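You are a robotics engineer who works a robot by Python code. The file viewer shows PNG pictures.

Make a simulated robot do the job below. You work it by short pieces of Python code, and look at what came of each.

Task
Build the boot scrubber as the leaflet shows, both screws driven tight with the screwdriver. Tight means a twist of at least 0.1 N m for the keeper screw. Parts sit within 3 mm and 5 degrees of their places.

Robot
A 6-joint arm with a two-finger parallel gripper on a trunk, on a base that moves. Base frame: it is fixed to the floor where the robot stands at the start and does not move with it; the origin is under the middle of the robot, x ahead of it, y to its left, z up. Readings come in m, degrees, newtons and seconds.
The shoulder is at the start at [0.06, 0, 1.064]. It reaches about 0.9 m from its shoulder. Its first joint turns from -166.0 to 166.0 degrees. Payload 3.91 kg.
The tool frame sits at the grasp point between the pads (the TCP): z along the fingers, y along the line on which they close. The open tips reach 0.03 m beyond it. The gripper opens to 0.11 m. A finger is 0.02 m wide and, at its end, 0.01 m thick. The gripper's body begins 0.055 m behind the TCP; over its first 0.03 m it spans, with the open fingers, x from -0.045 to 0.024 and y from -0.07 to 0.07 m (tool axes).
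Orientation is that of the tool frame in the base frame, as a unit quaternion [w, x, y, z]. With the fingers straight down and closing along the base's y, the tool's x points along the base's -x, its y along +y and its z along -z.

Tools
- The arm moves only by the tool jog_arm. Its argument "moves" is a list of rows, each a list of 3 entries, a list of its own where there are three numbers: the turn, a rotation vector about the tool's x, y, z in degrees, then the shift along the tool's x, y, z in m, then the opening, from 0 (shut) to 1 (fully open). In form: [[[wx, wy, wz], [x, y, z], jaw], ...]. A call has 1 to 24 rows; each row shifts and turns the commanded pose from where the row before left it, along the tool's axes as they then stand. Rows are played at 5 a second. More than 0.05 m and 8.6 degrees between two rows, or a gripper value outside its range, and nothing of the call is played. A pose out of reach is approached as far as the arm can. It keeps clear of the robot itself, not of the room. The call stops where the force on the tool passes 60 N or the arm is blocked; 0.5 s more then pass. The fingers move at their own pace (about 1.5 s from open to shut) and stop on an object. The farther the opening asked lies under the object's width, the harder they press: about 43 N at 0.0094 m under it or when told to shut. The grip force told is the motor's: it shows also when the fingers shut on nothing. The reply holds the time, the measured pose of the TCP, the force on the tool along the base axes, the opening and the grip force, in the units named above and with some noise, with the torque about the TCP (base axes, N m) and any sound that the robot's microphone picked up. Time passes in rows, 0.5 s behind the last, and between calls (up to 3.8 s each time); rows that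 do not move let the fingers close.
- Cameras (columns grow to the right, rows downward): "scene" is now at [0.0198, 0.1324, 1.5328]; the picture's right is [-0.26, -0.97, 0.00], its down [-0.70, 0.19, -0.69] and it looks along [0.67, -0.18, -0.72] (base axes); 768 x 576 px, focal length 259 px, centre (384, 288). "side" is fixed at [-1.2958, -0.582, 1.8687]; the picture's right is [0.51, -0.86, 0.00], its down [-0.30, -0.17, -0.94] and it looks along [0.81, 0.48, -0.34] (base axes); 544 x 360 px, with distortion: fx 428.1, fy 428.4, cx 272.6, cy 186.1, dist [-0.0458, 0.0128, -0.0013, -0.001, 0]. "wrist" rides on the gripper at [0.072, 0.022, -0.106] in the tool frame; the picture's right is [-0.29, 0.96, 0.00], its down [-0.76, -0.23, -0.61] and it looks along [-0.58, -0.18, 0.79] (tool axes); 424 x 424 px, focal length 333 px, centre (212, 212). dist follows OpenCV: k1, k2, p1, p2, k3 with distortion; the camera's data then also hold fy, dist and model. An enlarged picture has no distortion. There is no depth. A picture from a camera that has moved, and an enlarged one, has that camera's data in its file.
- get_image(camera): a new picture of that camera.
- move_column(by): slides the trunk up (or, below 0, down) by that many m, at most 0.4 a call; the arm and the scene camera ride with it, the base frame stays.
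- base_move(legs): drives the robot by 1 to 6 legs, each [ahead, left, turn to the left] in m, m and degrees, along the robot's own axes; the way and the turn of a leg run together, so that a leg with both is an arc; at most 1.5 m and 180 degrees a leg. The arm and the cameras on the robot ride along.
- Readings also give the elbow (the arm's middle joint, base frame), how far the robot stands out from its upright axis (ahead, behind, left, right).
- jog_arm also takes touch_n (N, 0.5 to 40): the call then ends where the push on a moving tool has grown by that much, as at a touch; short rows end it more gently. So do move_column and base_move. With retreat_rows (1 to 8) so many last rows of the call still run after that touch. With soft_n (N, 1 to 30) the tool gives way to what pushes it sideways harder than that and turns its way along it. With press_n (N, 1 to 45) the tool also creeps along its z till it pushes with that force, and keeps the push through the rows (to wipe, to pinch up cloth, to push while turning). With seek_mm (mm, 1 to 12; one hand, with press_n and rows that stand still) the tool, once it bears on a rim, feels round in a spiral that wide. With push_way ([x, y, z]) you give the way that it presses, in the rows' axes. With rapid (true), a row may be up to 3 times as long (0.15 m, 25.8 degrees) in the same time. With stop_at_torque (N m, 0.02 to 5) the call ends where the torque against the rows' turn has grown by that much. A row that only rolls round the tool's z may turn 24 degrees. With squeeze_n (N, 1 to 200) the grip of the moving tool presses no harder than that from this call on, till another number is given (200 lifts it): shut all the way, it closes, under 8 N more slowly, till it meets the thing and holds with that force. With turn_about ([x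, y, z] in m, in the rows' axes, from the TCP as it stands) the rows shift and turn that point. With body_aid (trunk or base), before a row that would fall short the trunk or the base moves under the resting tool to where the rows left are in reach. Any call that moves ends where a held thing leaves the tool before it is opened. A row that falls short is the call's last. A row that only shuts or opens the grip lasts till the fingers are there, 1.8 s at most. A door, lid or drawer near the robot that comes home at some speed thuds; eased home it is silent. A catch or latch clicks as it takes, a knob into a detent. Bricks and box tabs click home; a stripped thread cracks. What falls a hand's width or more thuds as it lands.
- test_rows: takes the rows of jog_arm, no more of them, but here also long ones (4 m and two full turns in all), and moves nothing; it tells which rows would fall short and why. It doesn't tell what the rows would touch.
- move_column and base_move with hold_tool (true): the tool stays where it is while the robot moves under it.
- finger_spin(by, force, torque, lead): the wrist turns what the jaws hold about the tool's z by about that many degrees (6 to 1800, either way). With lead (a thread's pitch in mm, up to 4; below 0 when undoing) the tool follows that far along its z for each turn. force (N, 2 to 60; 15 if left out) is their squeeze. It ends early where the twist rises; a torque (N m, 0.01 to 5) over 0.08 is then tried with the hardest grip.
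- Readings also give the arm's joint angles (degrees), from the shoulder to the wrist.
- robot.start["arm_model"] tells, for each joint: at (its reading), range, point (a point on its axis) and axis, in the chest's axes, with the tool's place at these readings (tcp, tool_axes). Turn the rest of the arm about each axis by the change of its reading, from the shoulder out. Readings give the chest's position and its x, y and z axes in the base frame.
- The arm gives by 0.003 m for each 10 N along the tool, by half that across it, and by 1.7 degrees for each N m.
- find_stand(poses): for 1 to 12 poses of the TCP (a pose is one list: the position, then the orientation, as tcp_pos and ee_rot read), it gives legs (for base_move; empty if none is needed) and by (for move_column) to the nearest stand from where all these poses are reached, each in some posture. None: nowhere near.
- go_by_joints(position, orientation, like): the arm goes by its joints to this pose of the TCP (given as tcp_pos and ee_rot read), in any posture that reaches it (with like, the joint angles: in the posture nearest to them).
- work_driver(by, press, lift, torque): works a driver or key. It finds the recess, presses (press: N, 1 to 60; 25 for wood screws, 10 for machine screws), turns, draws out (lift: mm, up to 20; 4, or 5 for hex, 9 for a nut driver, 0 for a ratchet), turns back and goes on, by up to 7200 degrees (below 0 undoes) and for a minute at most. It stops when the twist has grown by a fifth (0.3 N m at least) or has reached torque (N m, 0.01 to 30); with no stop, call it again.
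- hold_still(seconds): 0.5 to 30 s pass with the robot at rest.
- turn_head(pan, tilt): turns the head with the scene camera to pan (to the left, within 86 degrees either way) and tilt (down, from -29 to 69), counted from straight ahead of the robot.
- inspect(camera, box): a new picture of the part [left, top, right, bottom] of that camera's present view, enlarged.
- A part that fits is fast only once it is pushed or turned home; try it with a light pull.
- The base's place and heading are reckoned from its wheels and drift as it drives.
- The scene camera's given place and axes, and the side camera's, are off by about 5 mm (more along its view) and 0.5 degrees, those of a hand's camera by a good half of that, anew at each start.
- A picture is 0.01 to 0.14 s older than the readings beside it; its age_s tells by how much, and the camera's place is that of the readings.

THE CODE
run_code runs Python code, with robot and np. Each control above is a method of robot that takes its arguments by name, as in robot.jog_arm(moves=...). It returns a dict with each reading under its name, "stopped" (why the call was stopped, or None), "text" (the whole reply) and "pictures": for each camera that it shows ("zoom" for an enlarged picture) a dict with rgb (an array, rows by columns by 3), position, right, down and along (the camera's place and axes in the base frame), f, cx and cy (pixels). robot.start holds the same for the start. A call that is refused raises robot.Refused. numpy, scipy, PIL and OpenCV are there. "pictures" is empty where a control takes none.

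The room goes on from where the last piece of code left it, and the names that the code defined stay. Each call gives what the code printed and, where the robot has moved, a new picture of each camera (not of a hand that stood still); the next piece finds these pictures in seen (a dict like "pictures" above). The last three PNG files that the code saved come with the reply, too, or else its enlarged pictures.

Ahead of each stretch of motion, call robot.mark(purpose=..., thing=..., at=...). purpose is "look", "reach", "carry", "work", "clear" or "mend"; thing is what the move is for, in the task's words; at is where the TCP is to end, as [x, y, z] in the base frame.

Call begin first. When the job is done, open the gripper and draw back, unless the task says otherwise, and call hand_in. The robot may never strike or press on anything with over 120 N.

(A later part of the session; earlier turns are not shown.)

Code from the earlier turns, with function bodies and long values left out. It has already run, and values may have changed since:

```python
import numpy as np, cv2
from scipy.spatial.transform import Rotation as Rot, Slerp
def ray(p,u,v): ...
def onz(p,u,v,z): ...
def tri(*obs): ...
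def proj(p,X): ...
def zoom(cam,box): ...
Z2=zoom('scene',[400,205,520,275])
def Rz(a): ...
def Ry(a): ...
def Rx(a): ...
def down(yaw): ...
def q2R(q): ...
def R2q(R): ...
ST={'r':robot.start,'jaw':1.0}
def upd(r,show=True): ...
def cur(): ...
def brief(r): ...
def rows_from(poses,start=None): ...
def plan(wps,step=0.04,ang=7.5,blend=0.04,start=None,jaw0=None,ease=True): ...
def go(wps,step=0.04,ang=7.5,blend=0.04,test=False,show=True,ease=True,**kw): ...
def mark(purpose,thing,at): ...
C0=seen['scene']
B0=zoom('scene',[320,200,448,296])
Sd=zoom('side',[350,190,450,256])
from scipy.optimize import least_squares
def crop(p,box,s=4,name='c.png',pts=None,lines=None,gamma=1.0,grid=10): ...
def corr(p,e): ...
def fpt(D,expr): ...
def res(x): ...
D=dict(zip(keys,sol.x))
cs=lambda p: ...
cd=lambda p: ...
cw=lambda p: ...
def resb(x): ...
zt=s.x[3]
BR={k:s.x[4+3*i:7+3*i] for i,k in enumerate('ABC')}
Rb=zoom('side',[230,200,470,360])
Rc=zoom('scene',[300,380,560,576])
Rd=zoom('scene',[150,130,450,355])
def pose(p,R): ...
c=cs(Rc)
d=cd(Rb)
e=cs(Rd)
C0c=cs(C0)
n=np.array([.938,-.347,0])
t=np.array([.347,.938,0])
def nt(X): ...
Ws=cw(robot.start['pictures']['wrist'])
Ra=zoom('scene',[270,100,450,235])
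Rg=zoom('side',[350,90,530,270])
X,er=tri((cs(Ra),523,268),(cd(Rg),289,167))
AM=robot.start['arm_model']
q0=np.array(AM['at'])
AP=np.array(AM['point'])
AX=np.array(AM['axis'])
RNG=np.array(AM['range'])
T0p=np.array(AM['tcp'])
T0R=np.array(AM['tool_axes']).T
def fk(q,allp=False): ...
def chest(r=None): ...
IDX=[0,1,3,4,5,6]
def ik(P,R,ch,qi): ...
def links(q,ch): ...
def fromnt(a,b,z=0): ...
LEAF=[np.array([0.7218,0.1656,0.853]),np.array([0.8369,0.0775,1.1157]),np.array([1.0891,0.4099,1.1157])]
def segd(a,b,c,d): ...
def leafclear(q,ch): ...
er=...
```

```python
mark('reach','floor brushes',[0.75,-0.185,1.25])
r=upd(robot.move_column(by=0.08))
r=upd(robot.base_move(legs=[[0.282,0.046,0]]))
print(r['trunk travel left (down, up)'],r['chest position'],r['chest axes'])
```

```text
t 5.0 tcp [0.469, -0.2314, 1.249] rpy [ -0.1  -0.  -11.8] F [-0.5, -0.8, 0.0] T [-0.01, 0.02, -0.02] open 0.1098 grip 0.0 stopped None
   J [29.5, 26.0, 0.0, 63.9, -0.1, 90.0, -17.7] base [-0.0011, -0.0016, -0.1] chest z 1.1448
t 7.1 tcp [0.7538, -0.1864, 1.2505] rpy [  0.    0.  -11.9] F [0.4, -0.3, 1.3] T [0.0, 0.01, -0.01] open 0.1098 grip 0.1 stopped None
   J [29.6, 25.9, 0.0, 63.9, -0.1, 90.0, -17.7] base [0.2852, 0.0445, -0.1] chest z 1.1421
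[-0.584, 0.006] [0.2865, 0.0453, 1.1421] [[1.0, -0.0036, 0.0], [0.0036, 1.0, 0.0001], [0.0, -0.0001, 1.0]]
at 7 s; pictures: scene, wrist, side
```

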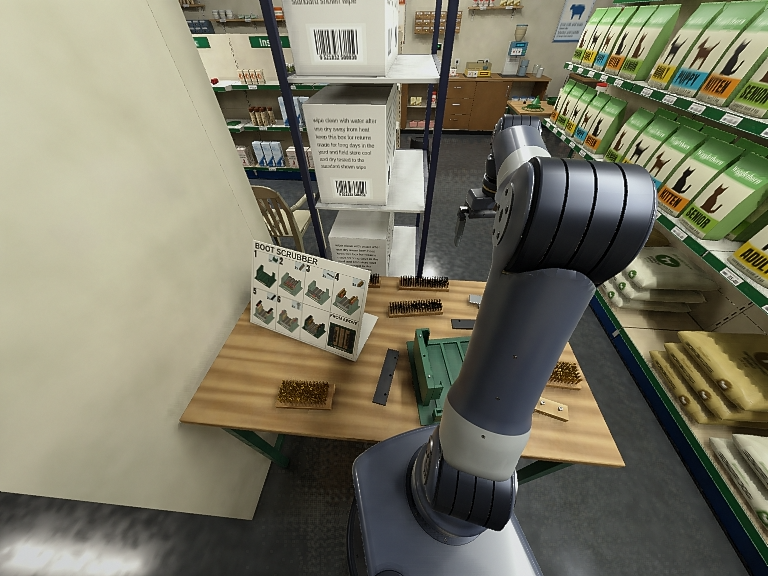

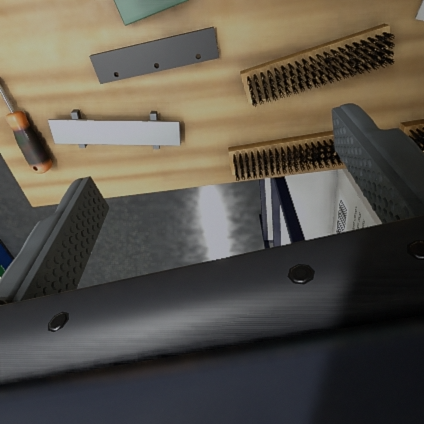

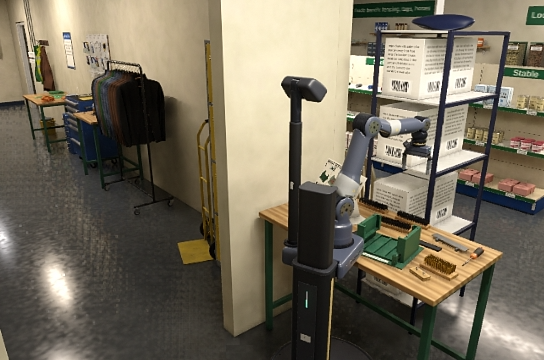

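```python
for i in range(4):
    r=robot.get_image(camera='wrist'); p=r['pictures']['wrist']; print(p['position'],p['right'],p['along'],list(r.keys()))
print(r['text'])
W1=seen['wrist'];C1=seen['scene']
W1a=zoom('wrist',[230,10,410,190]); W1b=zoom('wrist',[40,0,230,190]); W1c=zoom('wrist',[0,65,120,185])
C1a=zoom('scene',[360,255,488,351]); C1b=zoom('scene',[350,325,478,421+10])
crop(W1a,(0,0,424,424),2.4,'a.png',gamma=0.7,grid=20);crop(W1b,(0,0,424,424),2.4,'b.png',gamma=0.7,grid=20);crop(W1c,(0,0,424,424),2,'c.png',gamma=0.7,grid=20);
```

```text
[ 0.6859 -0.1506  1.3565] [ 0.4851  0.8744 -0.0021] [ 0.5326 -0.2973 -0.7925] ['stopped', 'text', 'taken', 'pictures']
[ 0.6859 -0.1506  1.3565] [ 0.4851  0.8744 -0.0021] [ 0.5326 -0.2973 -0.7925] ['stopped', 'text', 'taken', 'pictures']
[ 0.6859 -0.1506  1.3565] [ 0.4851  0.8744 -0.0021] [ 0.5326 -0.2973 -0.7925] ['stopped', 'text', 'taken', 'pictures']
[ 0.6859 -0.1506  1.3565] [ 0.4851  0.8744 -0.0021] [ 0.5326 -0.2973 -0.7925] ['stopped', 'text', 'taken', 'pictures']
taken
at 7 s; pictures: a.png, b.png, c.png
```

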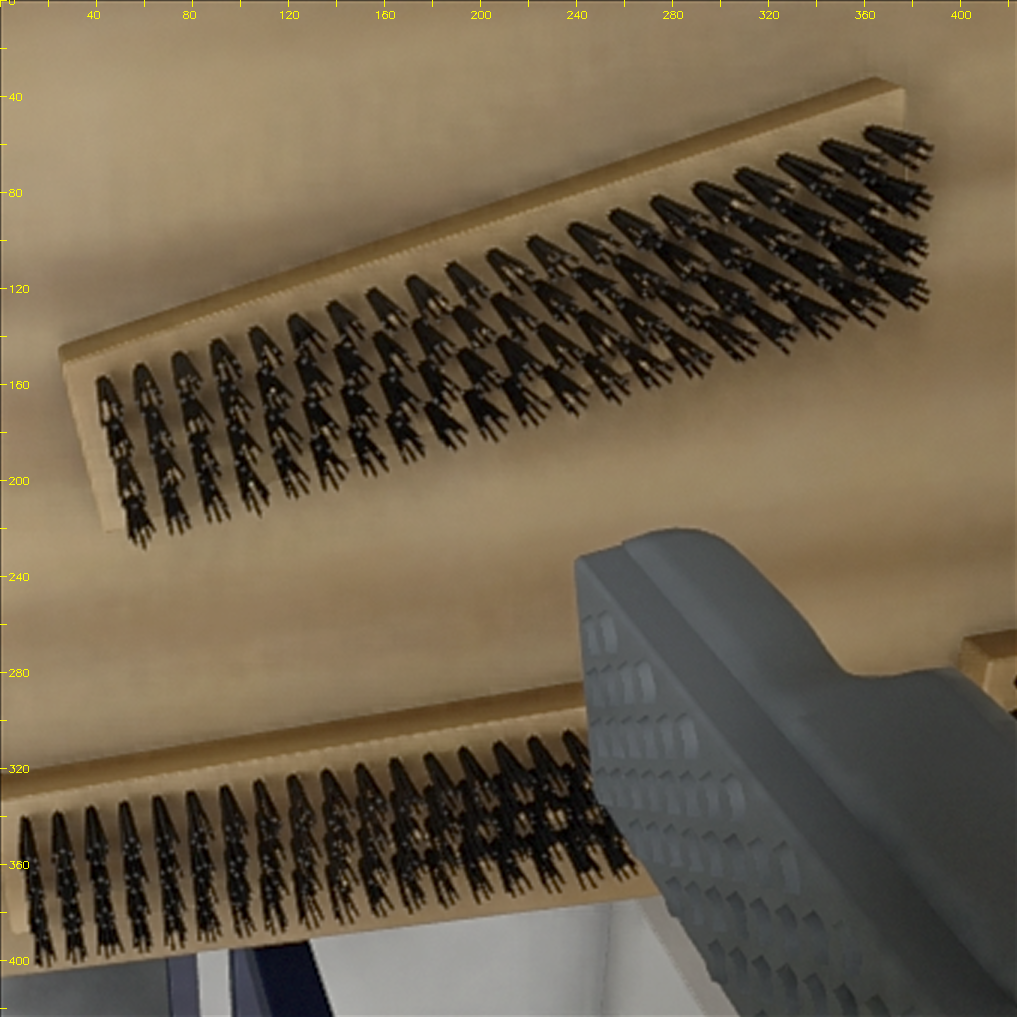

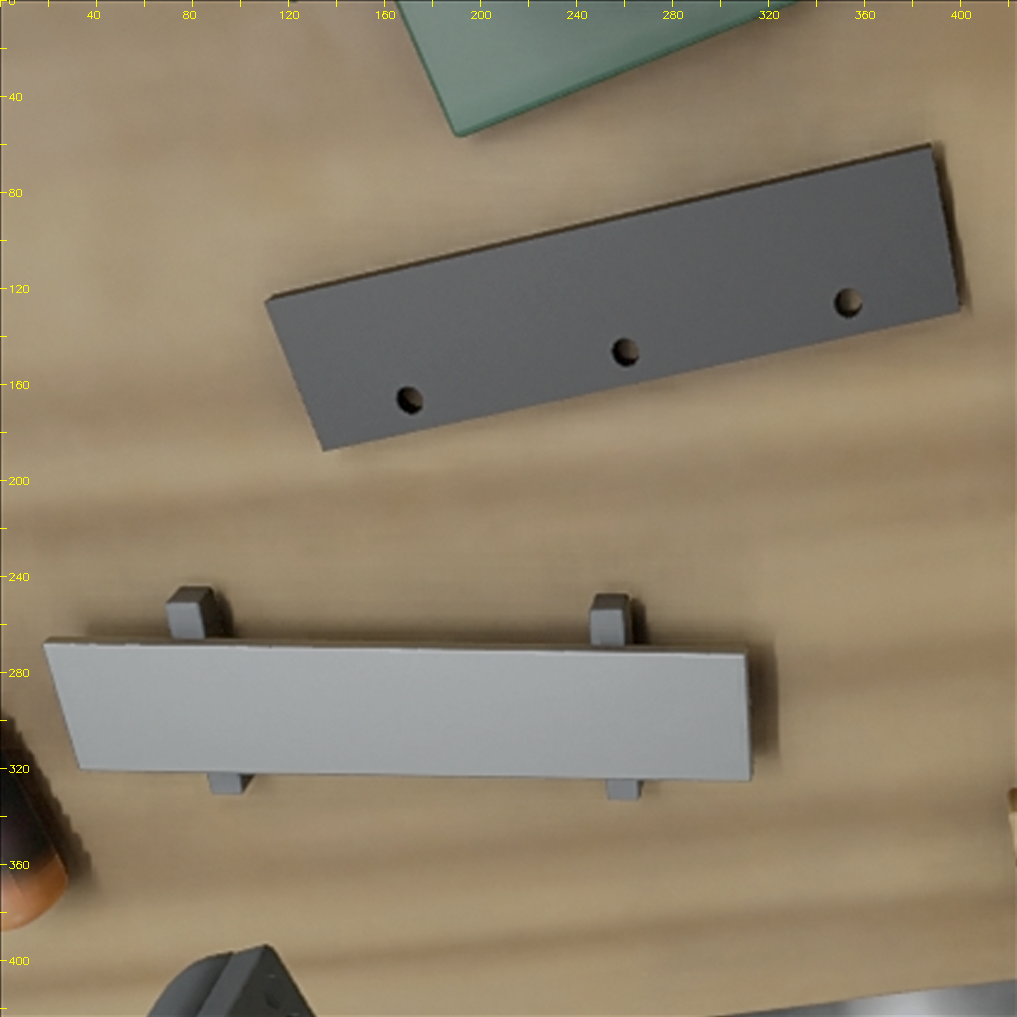

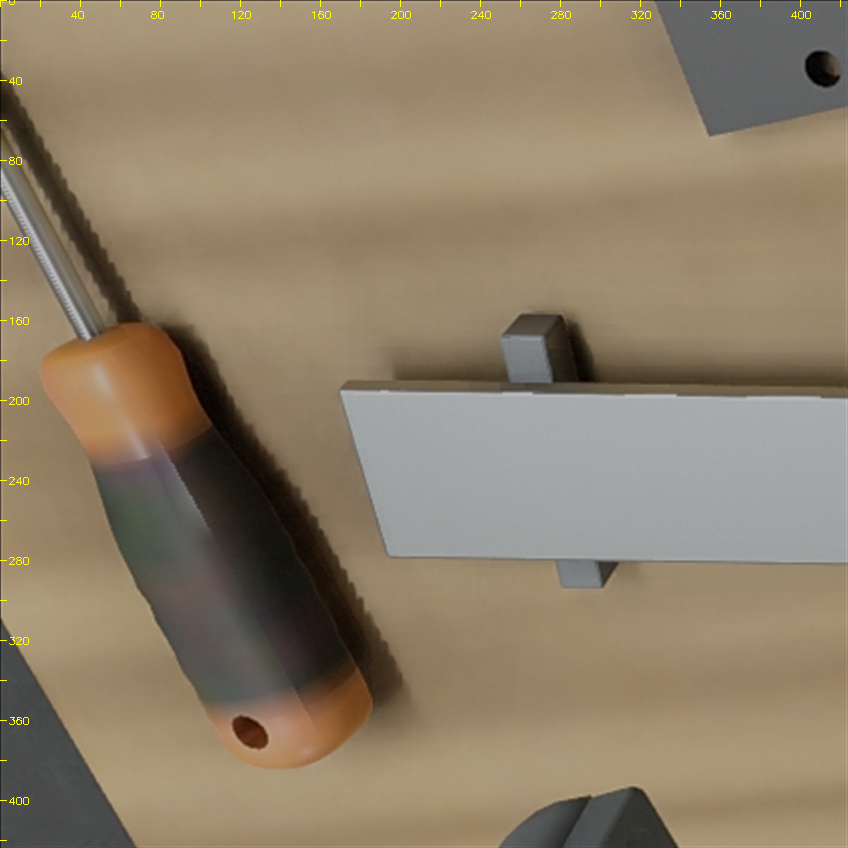

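```python
from scipy.ndimage import map_coordinates, gaussian_filter
def T(p,R): 
    M=np.eye(4);M[:3,:3]=R;M[:3,3]=p;return M
def ap(M,X): return np.asarray(X)@M[:3,:3].T+M[:3,3]
def bx(a0,a1,b0,b1,z0,z1): return (np.array([min(a0,a1),min(b0,b1),min(z0,z1)]),np.array([max(a0,a1),max(b0,b1),max(z0,z1)]))
def frame_boxes(D):
    g=type('o',(),D); B=[bx(g.Bf,g.Bb,-g.Bw,g.Bw,-.008,0),bx(g.An-.005,g.An,-g.d4,g.d4,0,g.hr),bx(g.Af,g.Af+.005,-g.d4,g.d4,0,g.hr)]
    for s in (1,-1):
        B+=[bx(-g.Wl,g.Wl,s*g.Wi,s*g.Wo,0,g.H),bx(-g.El,g.El,s*g.Ci,s*g.Wi,g.Hc,g.Hc+.006),bx(g.An,g.Af,s*g.d1,s*g.d2,0,g.hr),bx(g.An,g.Af,s*g.d3,s*g.d4,0,g.hr),
            bx(g.pa-g.pw,g.pa-g.ps,s*g.pb1,s*g.pb2,0,g.ph),bx(g.pa+g.pw,g.pa+g.ps,s*g.pb1,s*g.pb2,0,g.ph),bx(g.pa-g.pw,g.pa+g.pw,s*g.pb2,s*g.pb3,0,g.ph)]
        for u in (1,-1): B+=[bx(u*g.El,u*g.Wl,s*g.Ci,s*g.Wi,g.Hc,g.H),bx(u*g.Ll,u*g.Wl,s*g.Li,s*g.Ci,g.Hc,g.H)]
    return B
def box_edges(b,skipbottom=False):
    lo,hi=b;out=[]
    for ax in range(3):
        o=[k for k in range(3) if k!=ax]
        for i in (0,1):
            for j in (0,1):
                A=np.zeros(3);Bq=np.zeros(3);A[ax]=lo[ax];Bq[ax]=hi[ax]
                A[o[0]]=Bq[o[0]]=(lo,hi)[i][o[0]];A[o[1]]=Bq[o[1]]=(lo,hi)[j][o[1]]
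                if skipbottom and ax!=2 and A[2]==lo[2]: continue
                out.append((A,Bq))
    return out
def frame_edges(D):
    g=type('o',(),D); Ed=[]
    def e(a,b): Ed.append((np.array(a,float),np.array(b,float)))
    for s in (1,-1):
        e([-g.Wl,s*g.Wo,g.H],[g.Wl,s*g.Wo,g.H]); e([-g.El,s*g.Wi,g.H],[g.El,s*g.Wi,g.H])
        for u in (1,-1):
            e([u*g.Wl,s*g.Wo,g.H],[u*g.Wl,s*g.Li,g.H]); e([u*g.El,s*g.Wi,g.H],[u*g.El,s*g.Ci,g.H]); e([u*g.Wl,s*g.Li,g.H],[u*g.Ll,s*g.Li,g.H])
            e([u*g.El,s*g.Ci,g.H],[u*g.Ll,s*g.Ci,g.H]); e([u*g.Ll,s*g.Ci,g.H],[u*g.Ll,s*g.Li,g.H])
            e([u*g.Wl,s*g.Wo,0],[u*g.Wl,s*g.Wo,g.H]); e([u*g.Ll,s*g.Li,g.Hc],[u*g.Ll,s*g.Li,g.H]); e([u*g.Wl,s*g.Li,g.Hc],[u*g.Wl,s*g.Li,g.H])
            e([g.pa+u*g.ps,s*g.pb1,g.ph],[g.pa+u*g.ps,s*g.pb2,g.ph]); e([g.pa+u*g.pw,s*g.pb1,g.ph],[g.pa+u*g.pw,s*g.pb3,g.ph]); e([g.pa+u*g.ps,s*g.pb1,g.ph],[g.pa+u*g.pw,s*g.pb1,g.ph])
        e([g.pa-g.ps,s*g.pb2,g.ph],[g.pa+g.ps,s*g.pb2,g.ph]); e([g.pa-g.pw,s*g.pb3,g.ph],[g.pa+g.pw,s*g.pb3,g.ph])
        for d_ in (g.d1,g.d2,g.d3): e([g.An,s*d_,g.hr],[g.Af,s*d_,g.hr])
        for a_ in (g.An,g.Af): e([a_,s*g.d2,g.hr],[a_,s*g.d3,g.hr])
        e([g.Bf,s*g.Bw,-.0005],[g.Bb,s*g.Bw,-.0005])
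    for a_ in (g.An,g.Af): e([a_,-g.d1,g.hr],[a_,g.d1,g.hr])
    e([g.Bb,-g.Bw,-.0005],[g.Bb,g.Bw,-.0005])
    return Ed
def projN(p,X):
    d=np.asarray(X)-p['position']; z=d@p['along']
    return np.stack([p['cx']+p['f']*(d@p['right'])/z,p['cy']+p['f']*(d@p['down'])/z],-1),z
def hidden(o,X,occ,shr=.0004):
    h=np.zeros(len(X),bool)
    for M,boxes in occ:
        Mi=np.linalg.inv(M); ol=ap(Mi,o); d=ap(Mi,X)-ol; d=np.where(np.abs(d)<1e-12,1e-12,d)
        for lo,hi in boxes:
            t1=(lo+shr-ol)/d;t2=(hi-shr-ol)/d
            tn=np.minimum(t1,t2).max(1);tf=np.maximum(t1,t2).min(1)
            h|=(tn<tf)&(tn<1)&(tf>0)
    return h
def grip_boxes(op):
    B=[bx(-.03,.026,-.058,.058,-.075,-.054),bx(-.045,.034,-.064,.064,-.12,-.07)]
    for s in (1,-1): B+=[bx(-.012,.012,s*(op/2-.001),s*(op/2+.012),0,.0315),bx(-.013,.013,s*(op/2-.001),s*(op/2+.018),-.06,.007)]
    return B
def gocc(r=None):
    r=r or ST['r']; return (T(r['tcp_pos'],q2R(r['ee_rot'])),grip_boxes(r['opening']))
def samp(edges,ds=.002,trim=.0012):
    P=[];Tn=[];I=[]
    for i,(A,B) in enumerate(edges):
        L=np.linalg.norm(B-A); 
        if L<=2*trim: continue
        k=max(2,int((L-2*trim)/ds)); s_=np.linspace(trim/L,1-trim/L,k)
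        P.append(A+s_[:,None]*(B-A));Tn.append(np.tile((B-A)/L,(k,1)));I+=[i]*k
    return np.vstack(P),np.vstack(Tn),np.array(I)
def prep(p):
    if '_g' not in p: p['_g']=gaussian_filter(np.sqrt(p['rgb'].astype(np.float32)/255),(0.7,0.7,0))
    return p['_g']
def findedges(p,q,X,Tn,rng,occ,mask=None,thr=.008):
    uv,z=projN(q,X); uv2,_=projN(q,X+Tn*1e-4); tg=uv2-uv; tg/=np.linalg.norm(tg,axis=1)[:,None]+1e-12; nr=np.c_[-tg[:,1],tg[:,0]]
    H_,W_=p['rgb'].shape[:2]
    ok=(z>.01)&(uv[:,0]>rng+2)&(uv[:,0]<W_-rng-2)&(uv[:,1]>rng+2)&(uv[:,1]<H_-rng-2)&~hidden(q['position'],X,occ)
    if mask is not None: ok&=mask(uv)
    idx=np.where(ok)[0]
    if len(idx)==0: return idx,np.zeros((0,2)),np.zeros((0,2)),np.zeros(0)
    g=prep(p); ss=np.arange(-rng-1,rng+1.01,.25); prof=0
    for off in (-2,-1,0,1,2):
        C=uv[idx,None]+ss[None,:,None]*nr[idx,None]+off*tg[idx,None]-.5
        prof=prof+np.stack([map_coordinates(g[...,c],[C[...,1],C[...,0]],order=1,mode='nearest') for c in range(3)],-1)/5
    gr=np.linalg.norm(prof[:,4:]-prof[:,:-4],axis=-1); sc=ss[2:-2]
    pk=(gr[:,1:-1]>=gr[:,:-2])&(gr[:,1:-1]>=gr[:,2:])
    score=np.where(pk,gr[:,1:-1]*np.exp(-.5*(sc[1:-1]/rng)**2),0); k=score.argmax(1)+1; ar=np.arange(len(idx))
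    st=gr[ar,k]; den=gr[ar,k-1]-2*st+gr[ar,k+1]; dlt=np.where(den<-1e-9,.5*(gr[ar,k-1]-gr[ar,k+1])/np.minimum(den,-1e-9),0)
    good=(score.max(1)>0)&(st>thr)
    m=uv[idx]+(sc[k]+.25*dlt)[:,None]*nr[idx]
    return idx[good],m[good],nr[idx][good],st[good]
def dT(x): return T(x[:3],Rot.from_rotvec(x[3:6]).as_matrix())
def fit(views,M0,edges,boxes,occ=(),sigma=(.01,.01,.002,.003,.003,.05),rngs=(8,5,3,2,1.5),mask=None,ds=.002,verbose=True):
    """views: list of (pic, corrected cam); sigma in the object's own axes"""
    Pl,Tl,I=samp(edges,ds); x=np.zeros(6); sigma=np.array(sigma,float)
    for rng in rngs:
        M=M0@dT(x); ms=[]
        for p,q in views: ms.append((q,)+findedges(p,q,ap(M,Pl),Tl@M[:3,:3].T,rng,list(occ)+[(M,boxes)],mask))
        def f(x):
            M=M0@dT(x); out=[]
            for q,idx,m,nr,st in ms:
                if len(idx): out.append(((projN(q,ap(M,Pl[idx]))[0]-m)*nr).sum(1)*np.minimum(1,st/.04)**.5/max(.6,rng/4))
            return np.concatenate(out)
        for it in range(4):
            r0=f(x); w=1/np.sqrt(1+r0**2)*.5
            x=least_squares(lambda y:np.r_[f(y)*w,y/sigma],x,x_scale=sigma).x
    r0=f(x)
    if verbose: print('fit n',len(r0),'med',round(float(np.median(np.abs(r0)))*.6,2),'d mm',(x[:3]*1000).round(2),'deg',np.degrees(x[3:]).round(2))
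    return M0@dT(x)
def wire(q,M,edges,occ):
    Pl,Tl,I=samp(edges,.002,0.0); X=ap(M,Pl); uv,z=projN(q,X); ok=(z>.01)&~hidden(q['position'],X,occ)
    return [(uv[i],uv[i+1]) for i in range(len(X)-1) if ok[i] and ok[i+1] and I[i]==I[i+1] and i%2==0]
def show(p,q,items,name,occ=(),s=None,box=None,gamma=.7,pts=None):
    H_,W_=p['rgb'].shape[:2]; box=box or (0,0,W_,H_); s=s or 1000/max(box[2]-box[0],box[3]-box[1])
    oc=list(occ)+[(M,b) for M,e_,b in items]; L=[]
    for M,e_,b in items: L+=wire(q,M,e_,oc)
    return crop(p,box,s,name,lines=L,gamma=gamma,grid=20,pts=pts)
def pr(M,ref=None):
    if ref is not None: M=np.linalg.inv(ref)@M
    return (M[:3,3]*1000).round(1),Rot.from_matrix(M[:3,:3]).as_euler('xyz',degrees=True).round(2)
# floor brush: x along its length, origin at the bottom's middle
FB=[bx(-.1,.1,-.0225,.0225,0,.016),bx(-.0965,.0965,-.0195,.0195,.016,.042)]; FBE=box_edges(FB[0])
MF=T([D['cx'],D['cy'],D['z0']],Rz(D['yaw'])); FRB=frame_boxes(D); FRE=frame_edges(D)
MA=T([BR['A'][0],BR['A'][1],zt],Rz(BR['A'][2]+90)); MB=T([BR['B'][0],BR['B'][1],zt],Rz(BR['B'][2]+90)); MC=T([BR['C'][0],BR['C'][1],zt],Rz(BR['C'][2]+90))
a=show(W1a,cw(W1a),[(MA,FBE,FB),(MB,FBE,FB)],'a.png')
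b=show(C1a,cs(C1a),[(MA,FBE,FB),(MB,FBE,FB),(MF,FRE,FRB)],'b.png')
c=show(C1b,cs(C1b),[(MF,FRE,FRB)],'c.png')
```

```text
at 7 s; pictures: a.png, b.png, c.png
```

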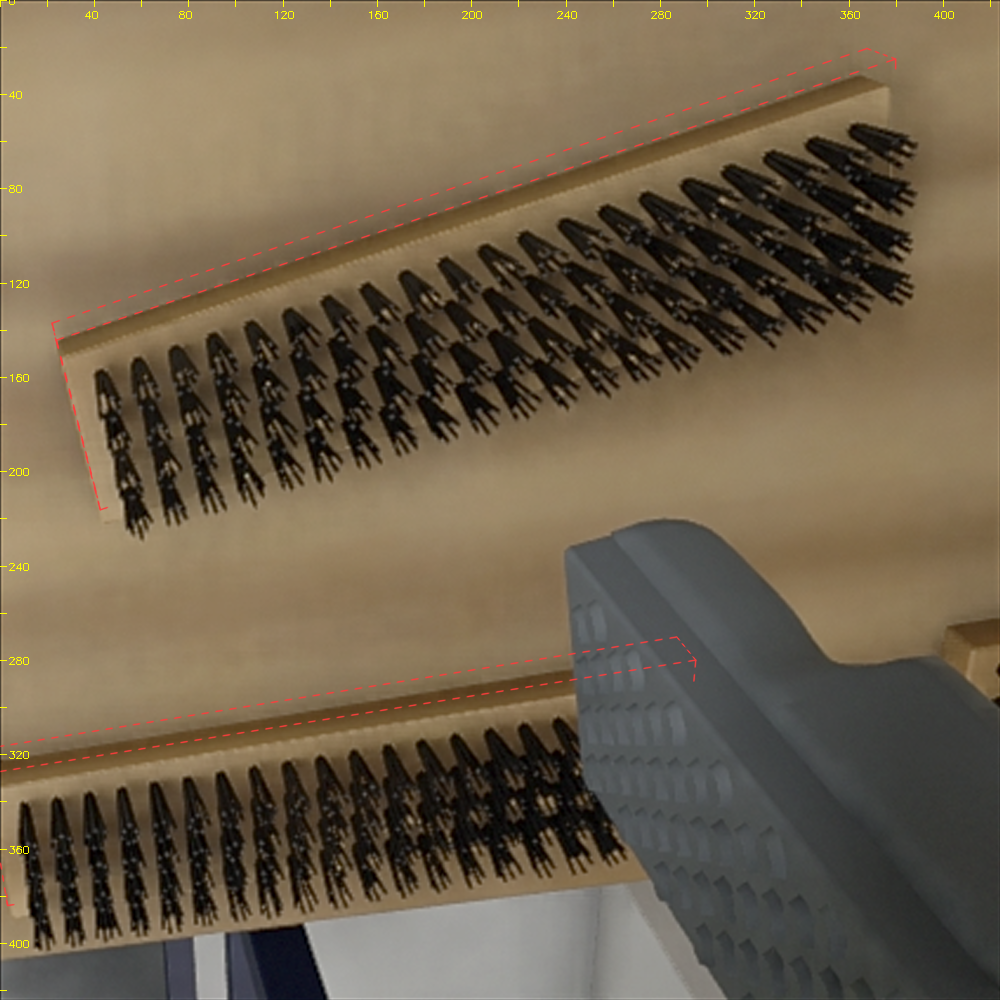

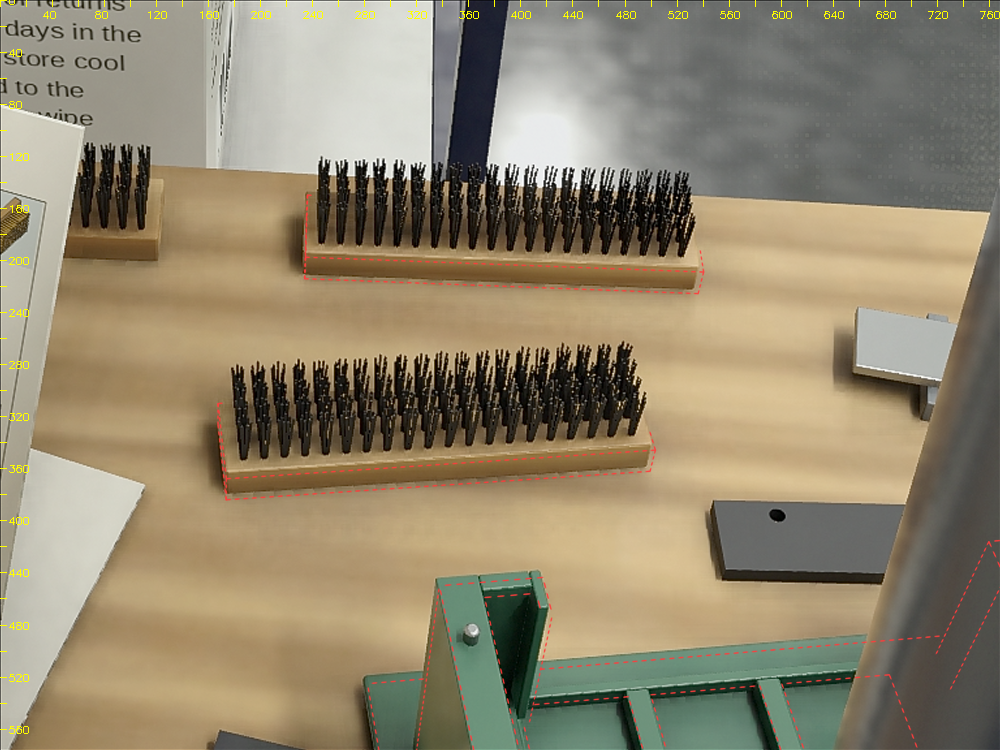

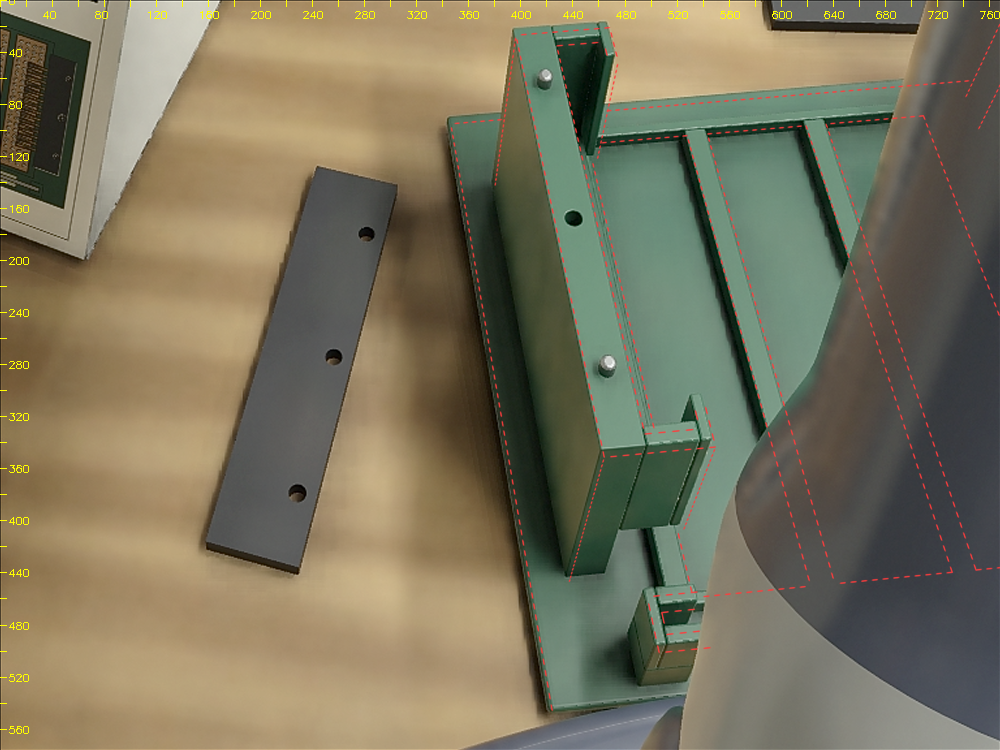

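```python
MA0=MA.copy(); MA0[:3,3]+=[.004,0.001,0]
g=ap(MA0,[-.045,0,0]); yawA=BR['A'][2]+90
wp=[([g[0],g[1],1.02],down(yawA),0.66),([g[0],g[1],0.965],None,0.66)]
mark('reach','floor brush 1',[g[0],g[1],0.914])
r=go(wp)
```

```text
t 11.4 tcp [0.8504, -0.1307, 0.9663] rpy [ 0.1  0.2 78.8] F [0.3, 0.7, -0.8] T [-0.02, -0.01, 0.0] open 0.0734 grip 0.1 stopped None
   J [18.9, 53.2, 0.0, 71.3, -0.4, 55.4, -97.7] base [0.2851, 0.0445, -0.1] chest z 1.1437
   > joints allow a turn about the tool's z of: [270.0, -70.0]
at 11 s; pictures: scene, wrist, side
```

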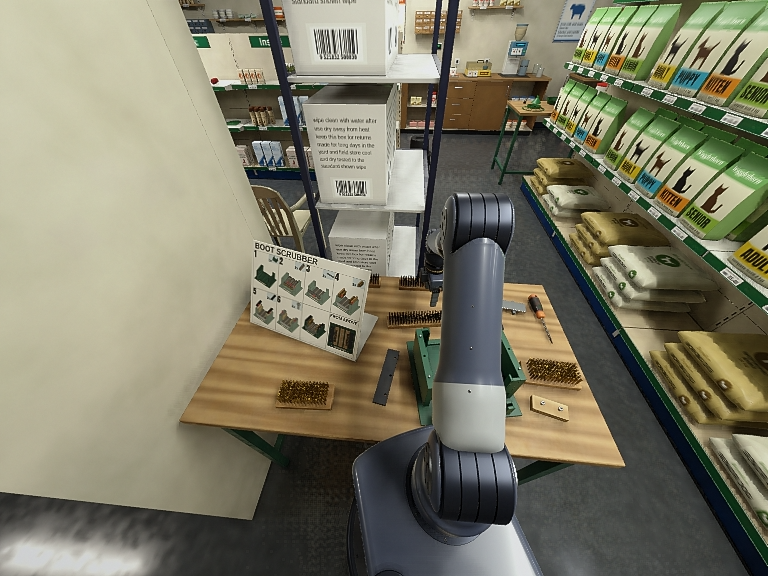

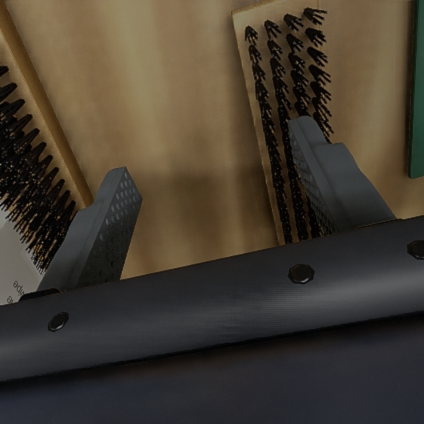

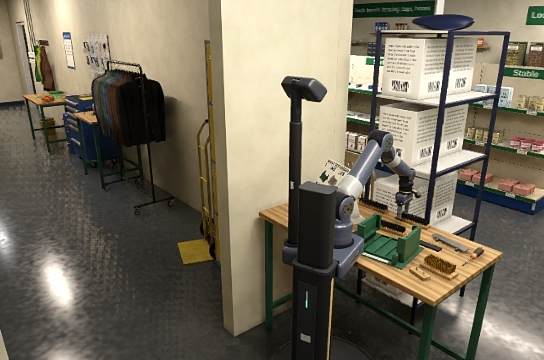

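```python
print(r['text'])
W2=seen['wrist'];C2=seen['scene']
W2a=zoom('wrist',[200,0,360,160]); W2b=zoom('wrist',[200,100,360,260]); W2c=zoom('wrist',[264,30,424,190])
C2a=zoom('scene',[360,255,488,351]); C2r=zoom('scene',[480,280,608,376+50])
Sd2=zoom('side',[350,190,450,256])
show(C2a,cs(C2a),[(MA,FBE,FB),(MB,FBE,FB),(MF,FRE,FRB)],'b.png')
show(Sd2,cd(Sd2),[(MA,FBE,FB),(MB,FBE,FB),(MC,FBE,FB),(MF,FRE,FRB)],'c.png')
crop(W2a,(0,0,424,424),2.4,'a.png',gamma=0.7,grid=20);
```

```text
time_s: 11.4
tcp_pos: [0.8504, -0.1307, 0.9663]
ee_rot: [-0.002, -0.635, 0.773, -0.001]
contact_force: [0.3, 0.7, -0.8]
wrist_torque: [-0.02, -0.01, 0.0]
opening: 0.0734
gripper_force: 0.1
joint angles: [18.9, 53.2, 0.0, 71.3, -0.4, 55.4, -97.7]
elbow: [0.6056, -0.0433, 1.3867]
joints allow a turn about the tool's z of: [270.0, -70.0]
trunk travel left (down, up): [-0.584, 0.006]
robot x, y, heading: [0.2851, 0.0445, -0.1]
stands out: [0.625, 0.296, 0.296, 0.296]
chest position: [0.2871, 0.0464, 1.1437]
chest axes: [[1.0, -0.0036, -0.001], [0.0036, 1.0, 0.0], [0.001, 0.0, 1.0]]
head pan, tilt: [-15.1, 46.1]
at 11 s; pictures: b.png, c.png, a.png
```

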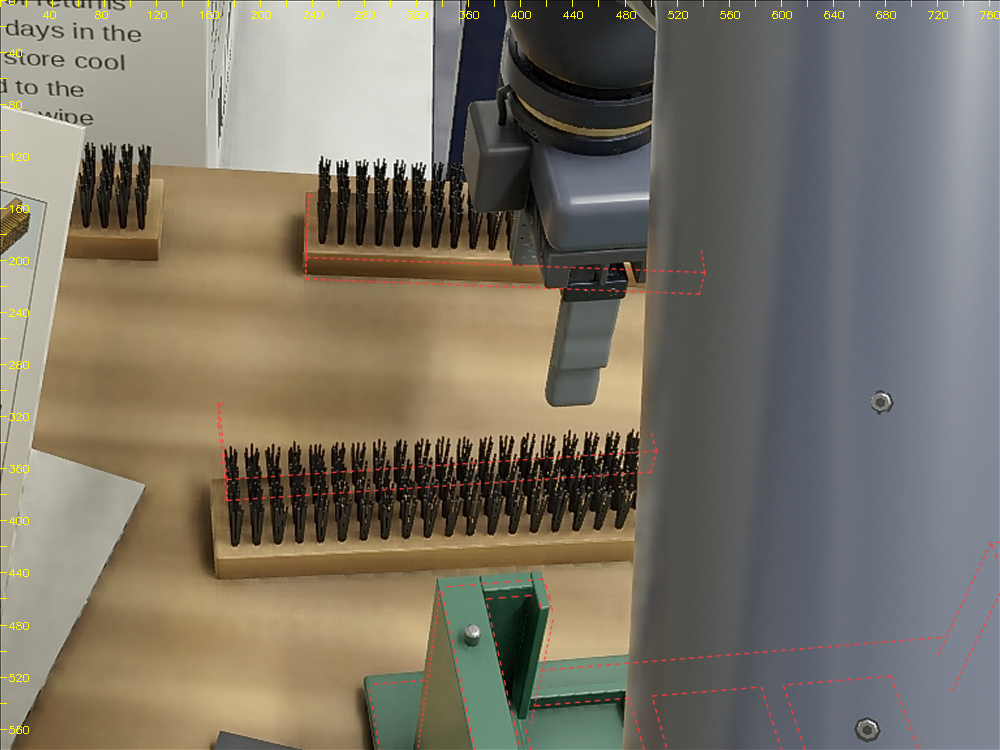

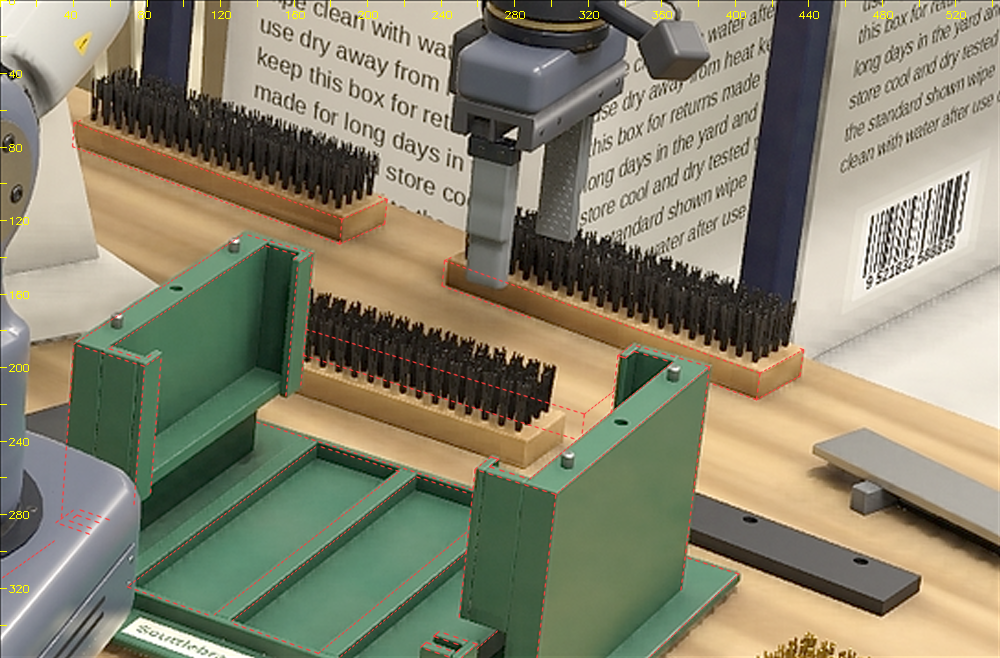

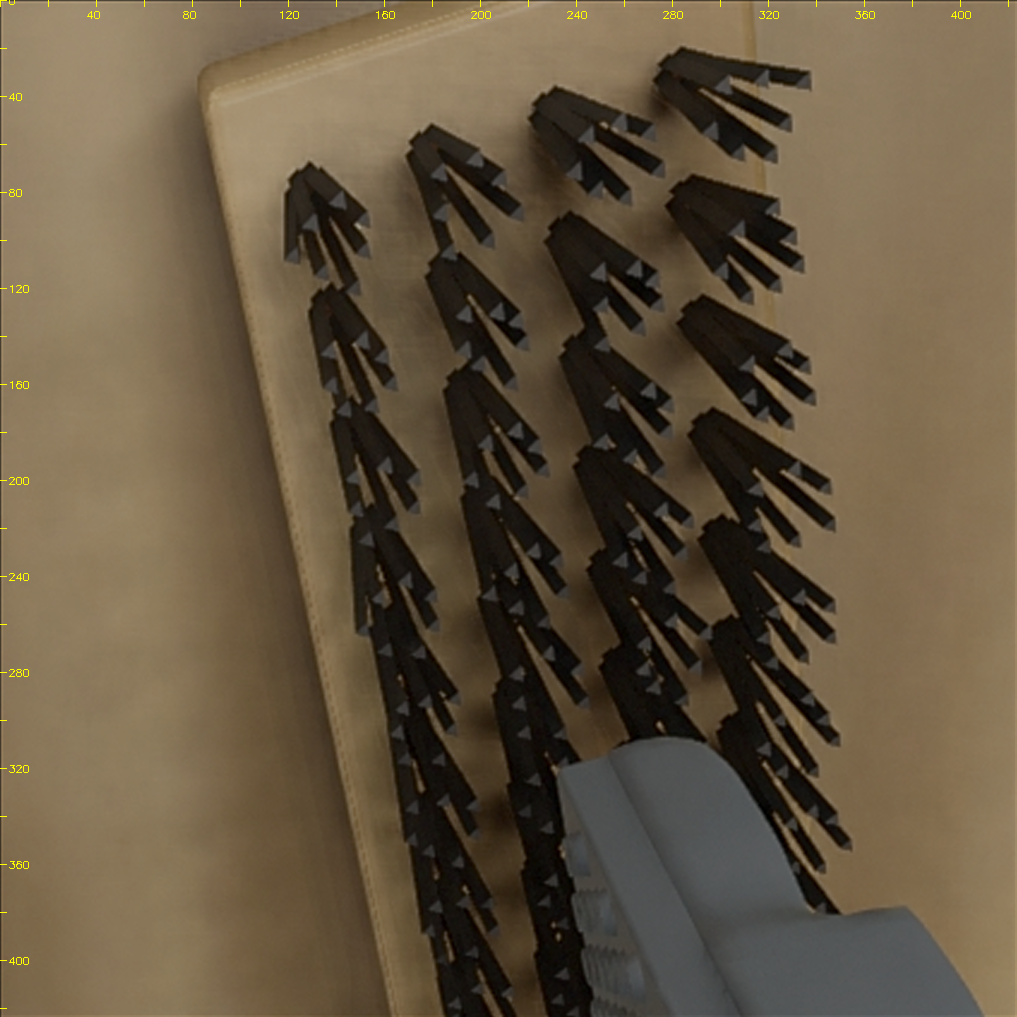

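```python
FB=[bx(-.0995,.0995,-.0224,.0224,0,.016),bx(-.096,.096,-.0195,.0195,.016,.042)]; FBE=box_edges(FB[0])
c1=onz(cs(C2a),166,429,zt+.016); print(c1, onz(cw(W2a),86,43,zt+.016))
MA1=MA.copy(); MA1[:3,3]+=c1-ap(MA,[.0995,.0224,.016])
print(pr(MA1))
m1=fit([(C2a,cs(C2a))],MA1,FBE,FB,occ=[(MF,FRB)],mask=lambda uv:uv[:,0]<480,sigma=(.01,.01,.0002,.001,.001,.05)); print(pr(m1))
m2=fit([(W2a,cw(W2a)),(W2b,cw(W2b)),(W2c,cw(W2c))],m1,FBE,FB,occ=[gocc()],sigma=(.01,.01,.005,.001,.001,.05),rngs=(20,12,8,5,3,2)); print(pr(m2))
show(W2a,cw(W2a),[(m2,FBE,FB)],'a.png',occ=[gocc()]);show(W2b,cw(W2b),[(m2,FBE,FB)],'b.png',occ=[gocc()]);show(C2a,cs(C2a),[(m1,FBE,FB)],'c.png');
```

```text
[0.8127 0.0336 0.8689] [ 0.8166 -0.1704  0.8689]
(array([815.8, -68.4, 852.9]), array([ 0.  ,  0.  , 79.03]))
fit n 238 med 0.23 d mm [0.1  2.93 0.  ] deg [ 0.    0.01 -1.57]
(array([812.9, -67.7, 852.9]), array([ 0.  ,  0.01, 77.46]))
fit n 242 med 0.93 d mm [-0.58  1.71 -2.36] deg [ 0.03  0.   -0.16]
(array([811.1, -67.9, 850.5]), array([ 0.03,  0.01, 77.3 ]))
at 11 s; pictures: a.png, b.png, c.png
```

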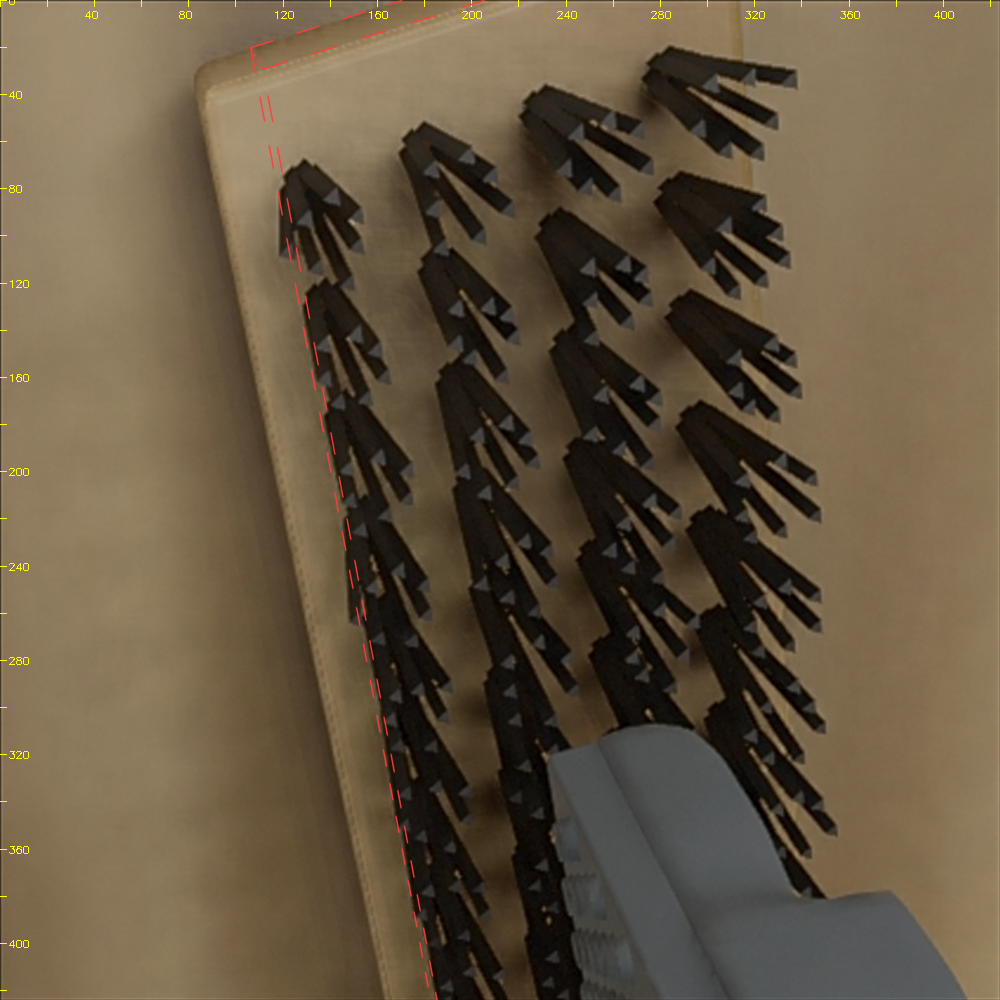

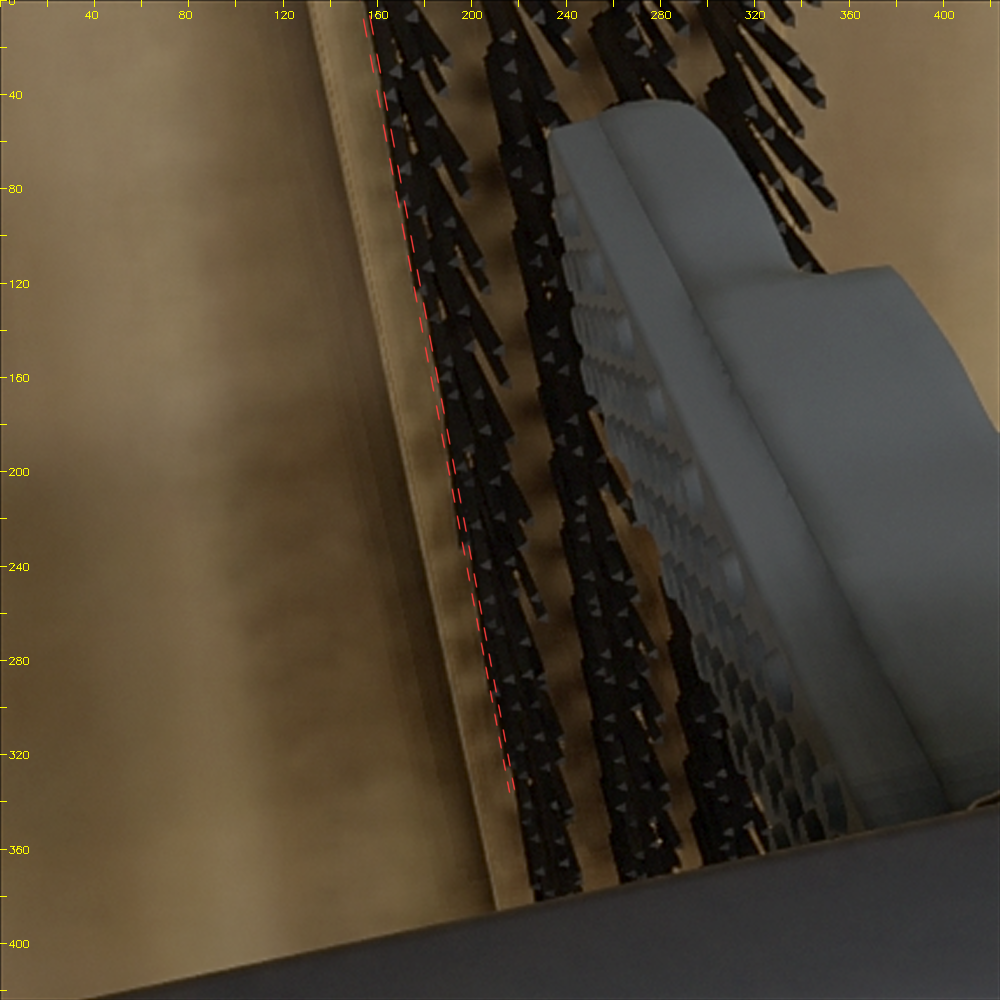

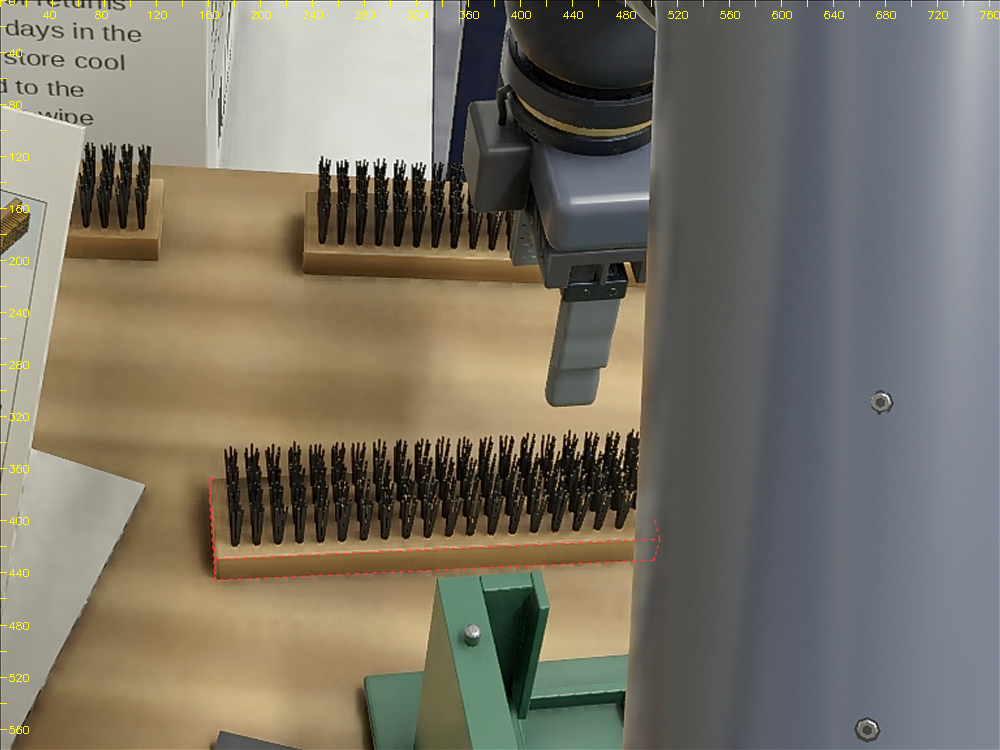

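```python
m2=m1.copy(); m2[:3,3]+=onz(cw(W2a),86,43,zt+.016)-ap(m1,[-.0995,-.0224,.016])
print(onz(cw(W2a),315,20,zt+.016),ap(np.linalg.inv(m2),onz(cw(W2a),315,20,zt+.016)),ap(np.linalg.inv(m2),onz(cw(W2b),210,385,zt+.016)))
m2=fit([(W2a,cw(W2a)),(W2b,cw(W2b)),(W2c,cw(W2c))],m2,FBE,FB[:1],occ=[gocc()],sigma=(.01,.01,.005,.001,.001,.05),rngs=(4,3,2,2)); print(pr(m2))
show(W2a,cw(W2a),[(m2,FBE,FB[:1])],'a.png',occ=[gocc()]);show(W2b,cw(W2b),[(m2,FBE,FB[:1])],'b.png',occ=[gocc()]);
# finger check
P,R=cur(); op=ST['r']['opening']
print([proj(cw(W2b),P+R@np.array(x)) for x in ([.01,op/2,.03],[-.01,op/2,.03])],[proj(cs(C2a),P+R@np.array(x)) for x in ([.01,op/2+.01,.03],[-.01,op/2+.01,.03])])
```

```text
[ 0.7748 -0.1527  0.8689] [-0.0914  0.0222  0.016 ] [ 0.0718 -0.0227  0.016 ]
fit n 295 med 0.5 d mm [-0.91 -0.26  3.6 ] deg [0.07 0.   0.1 ]
(array([816.4, -69.3, 856.5]), array([ 0.07,  0.01, 77.56]))
[array([229.262 ,  53.9117]), array([247.3348, 159.8234])] [array([453.8605, 307.5826]), array([418.5845, 309.8776])]
at 11 s; pictures: a.png, b.png
```

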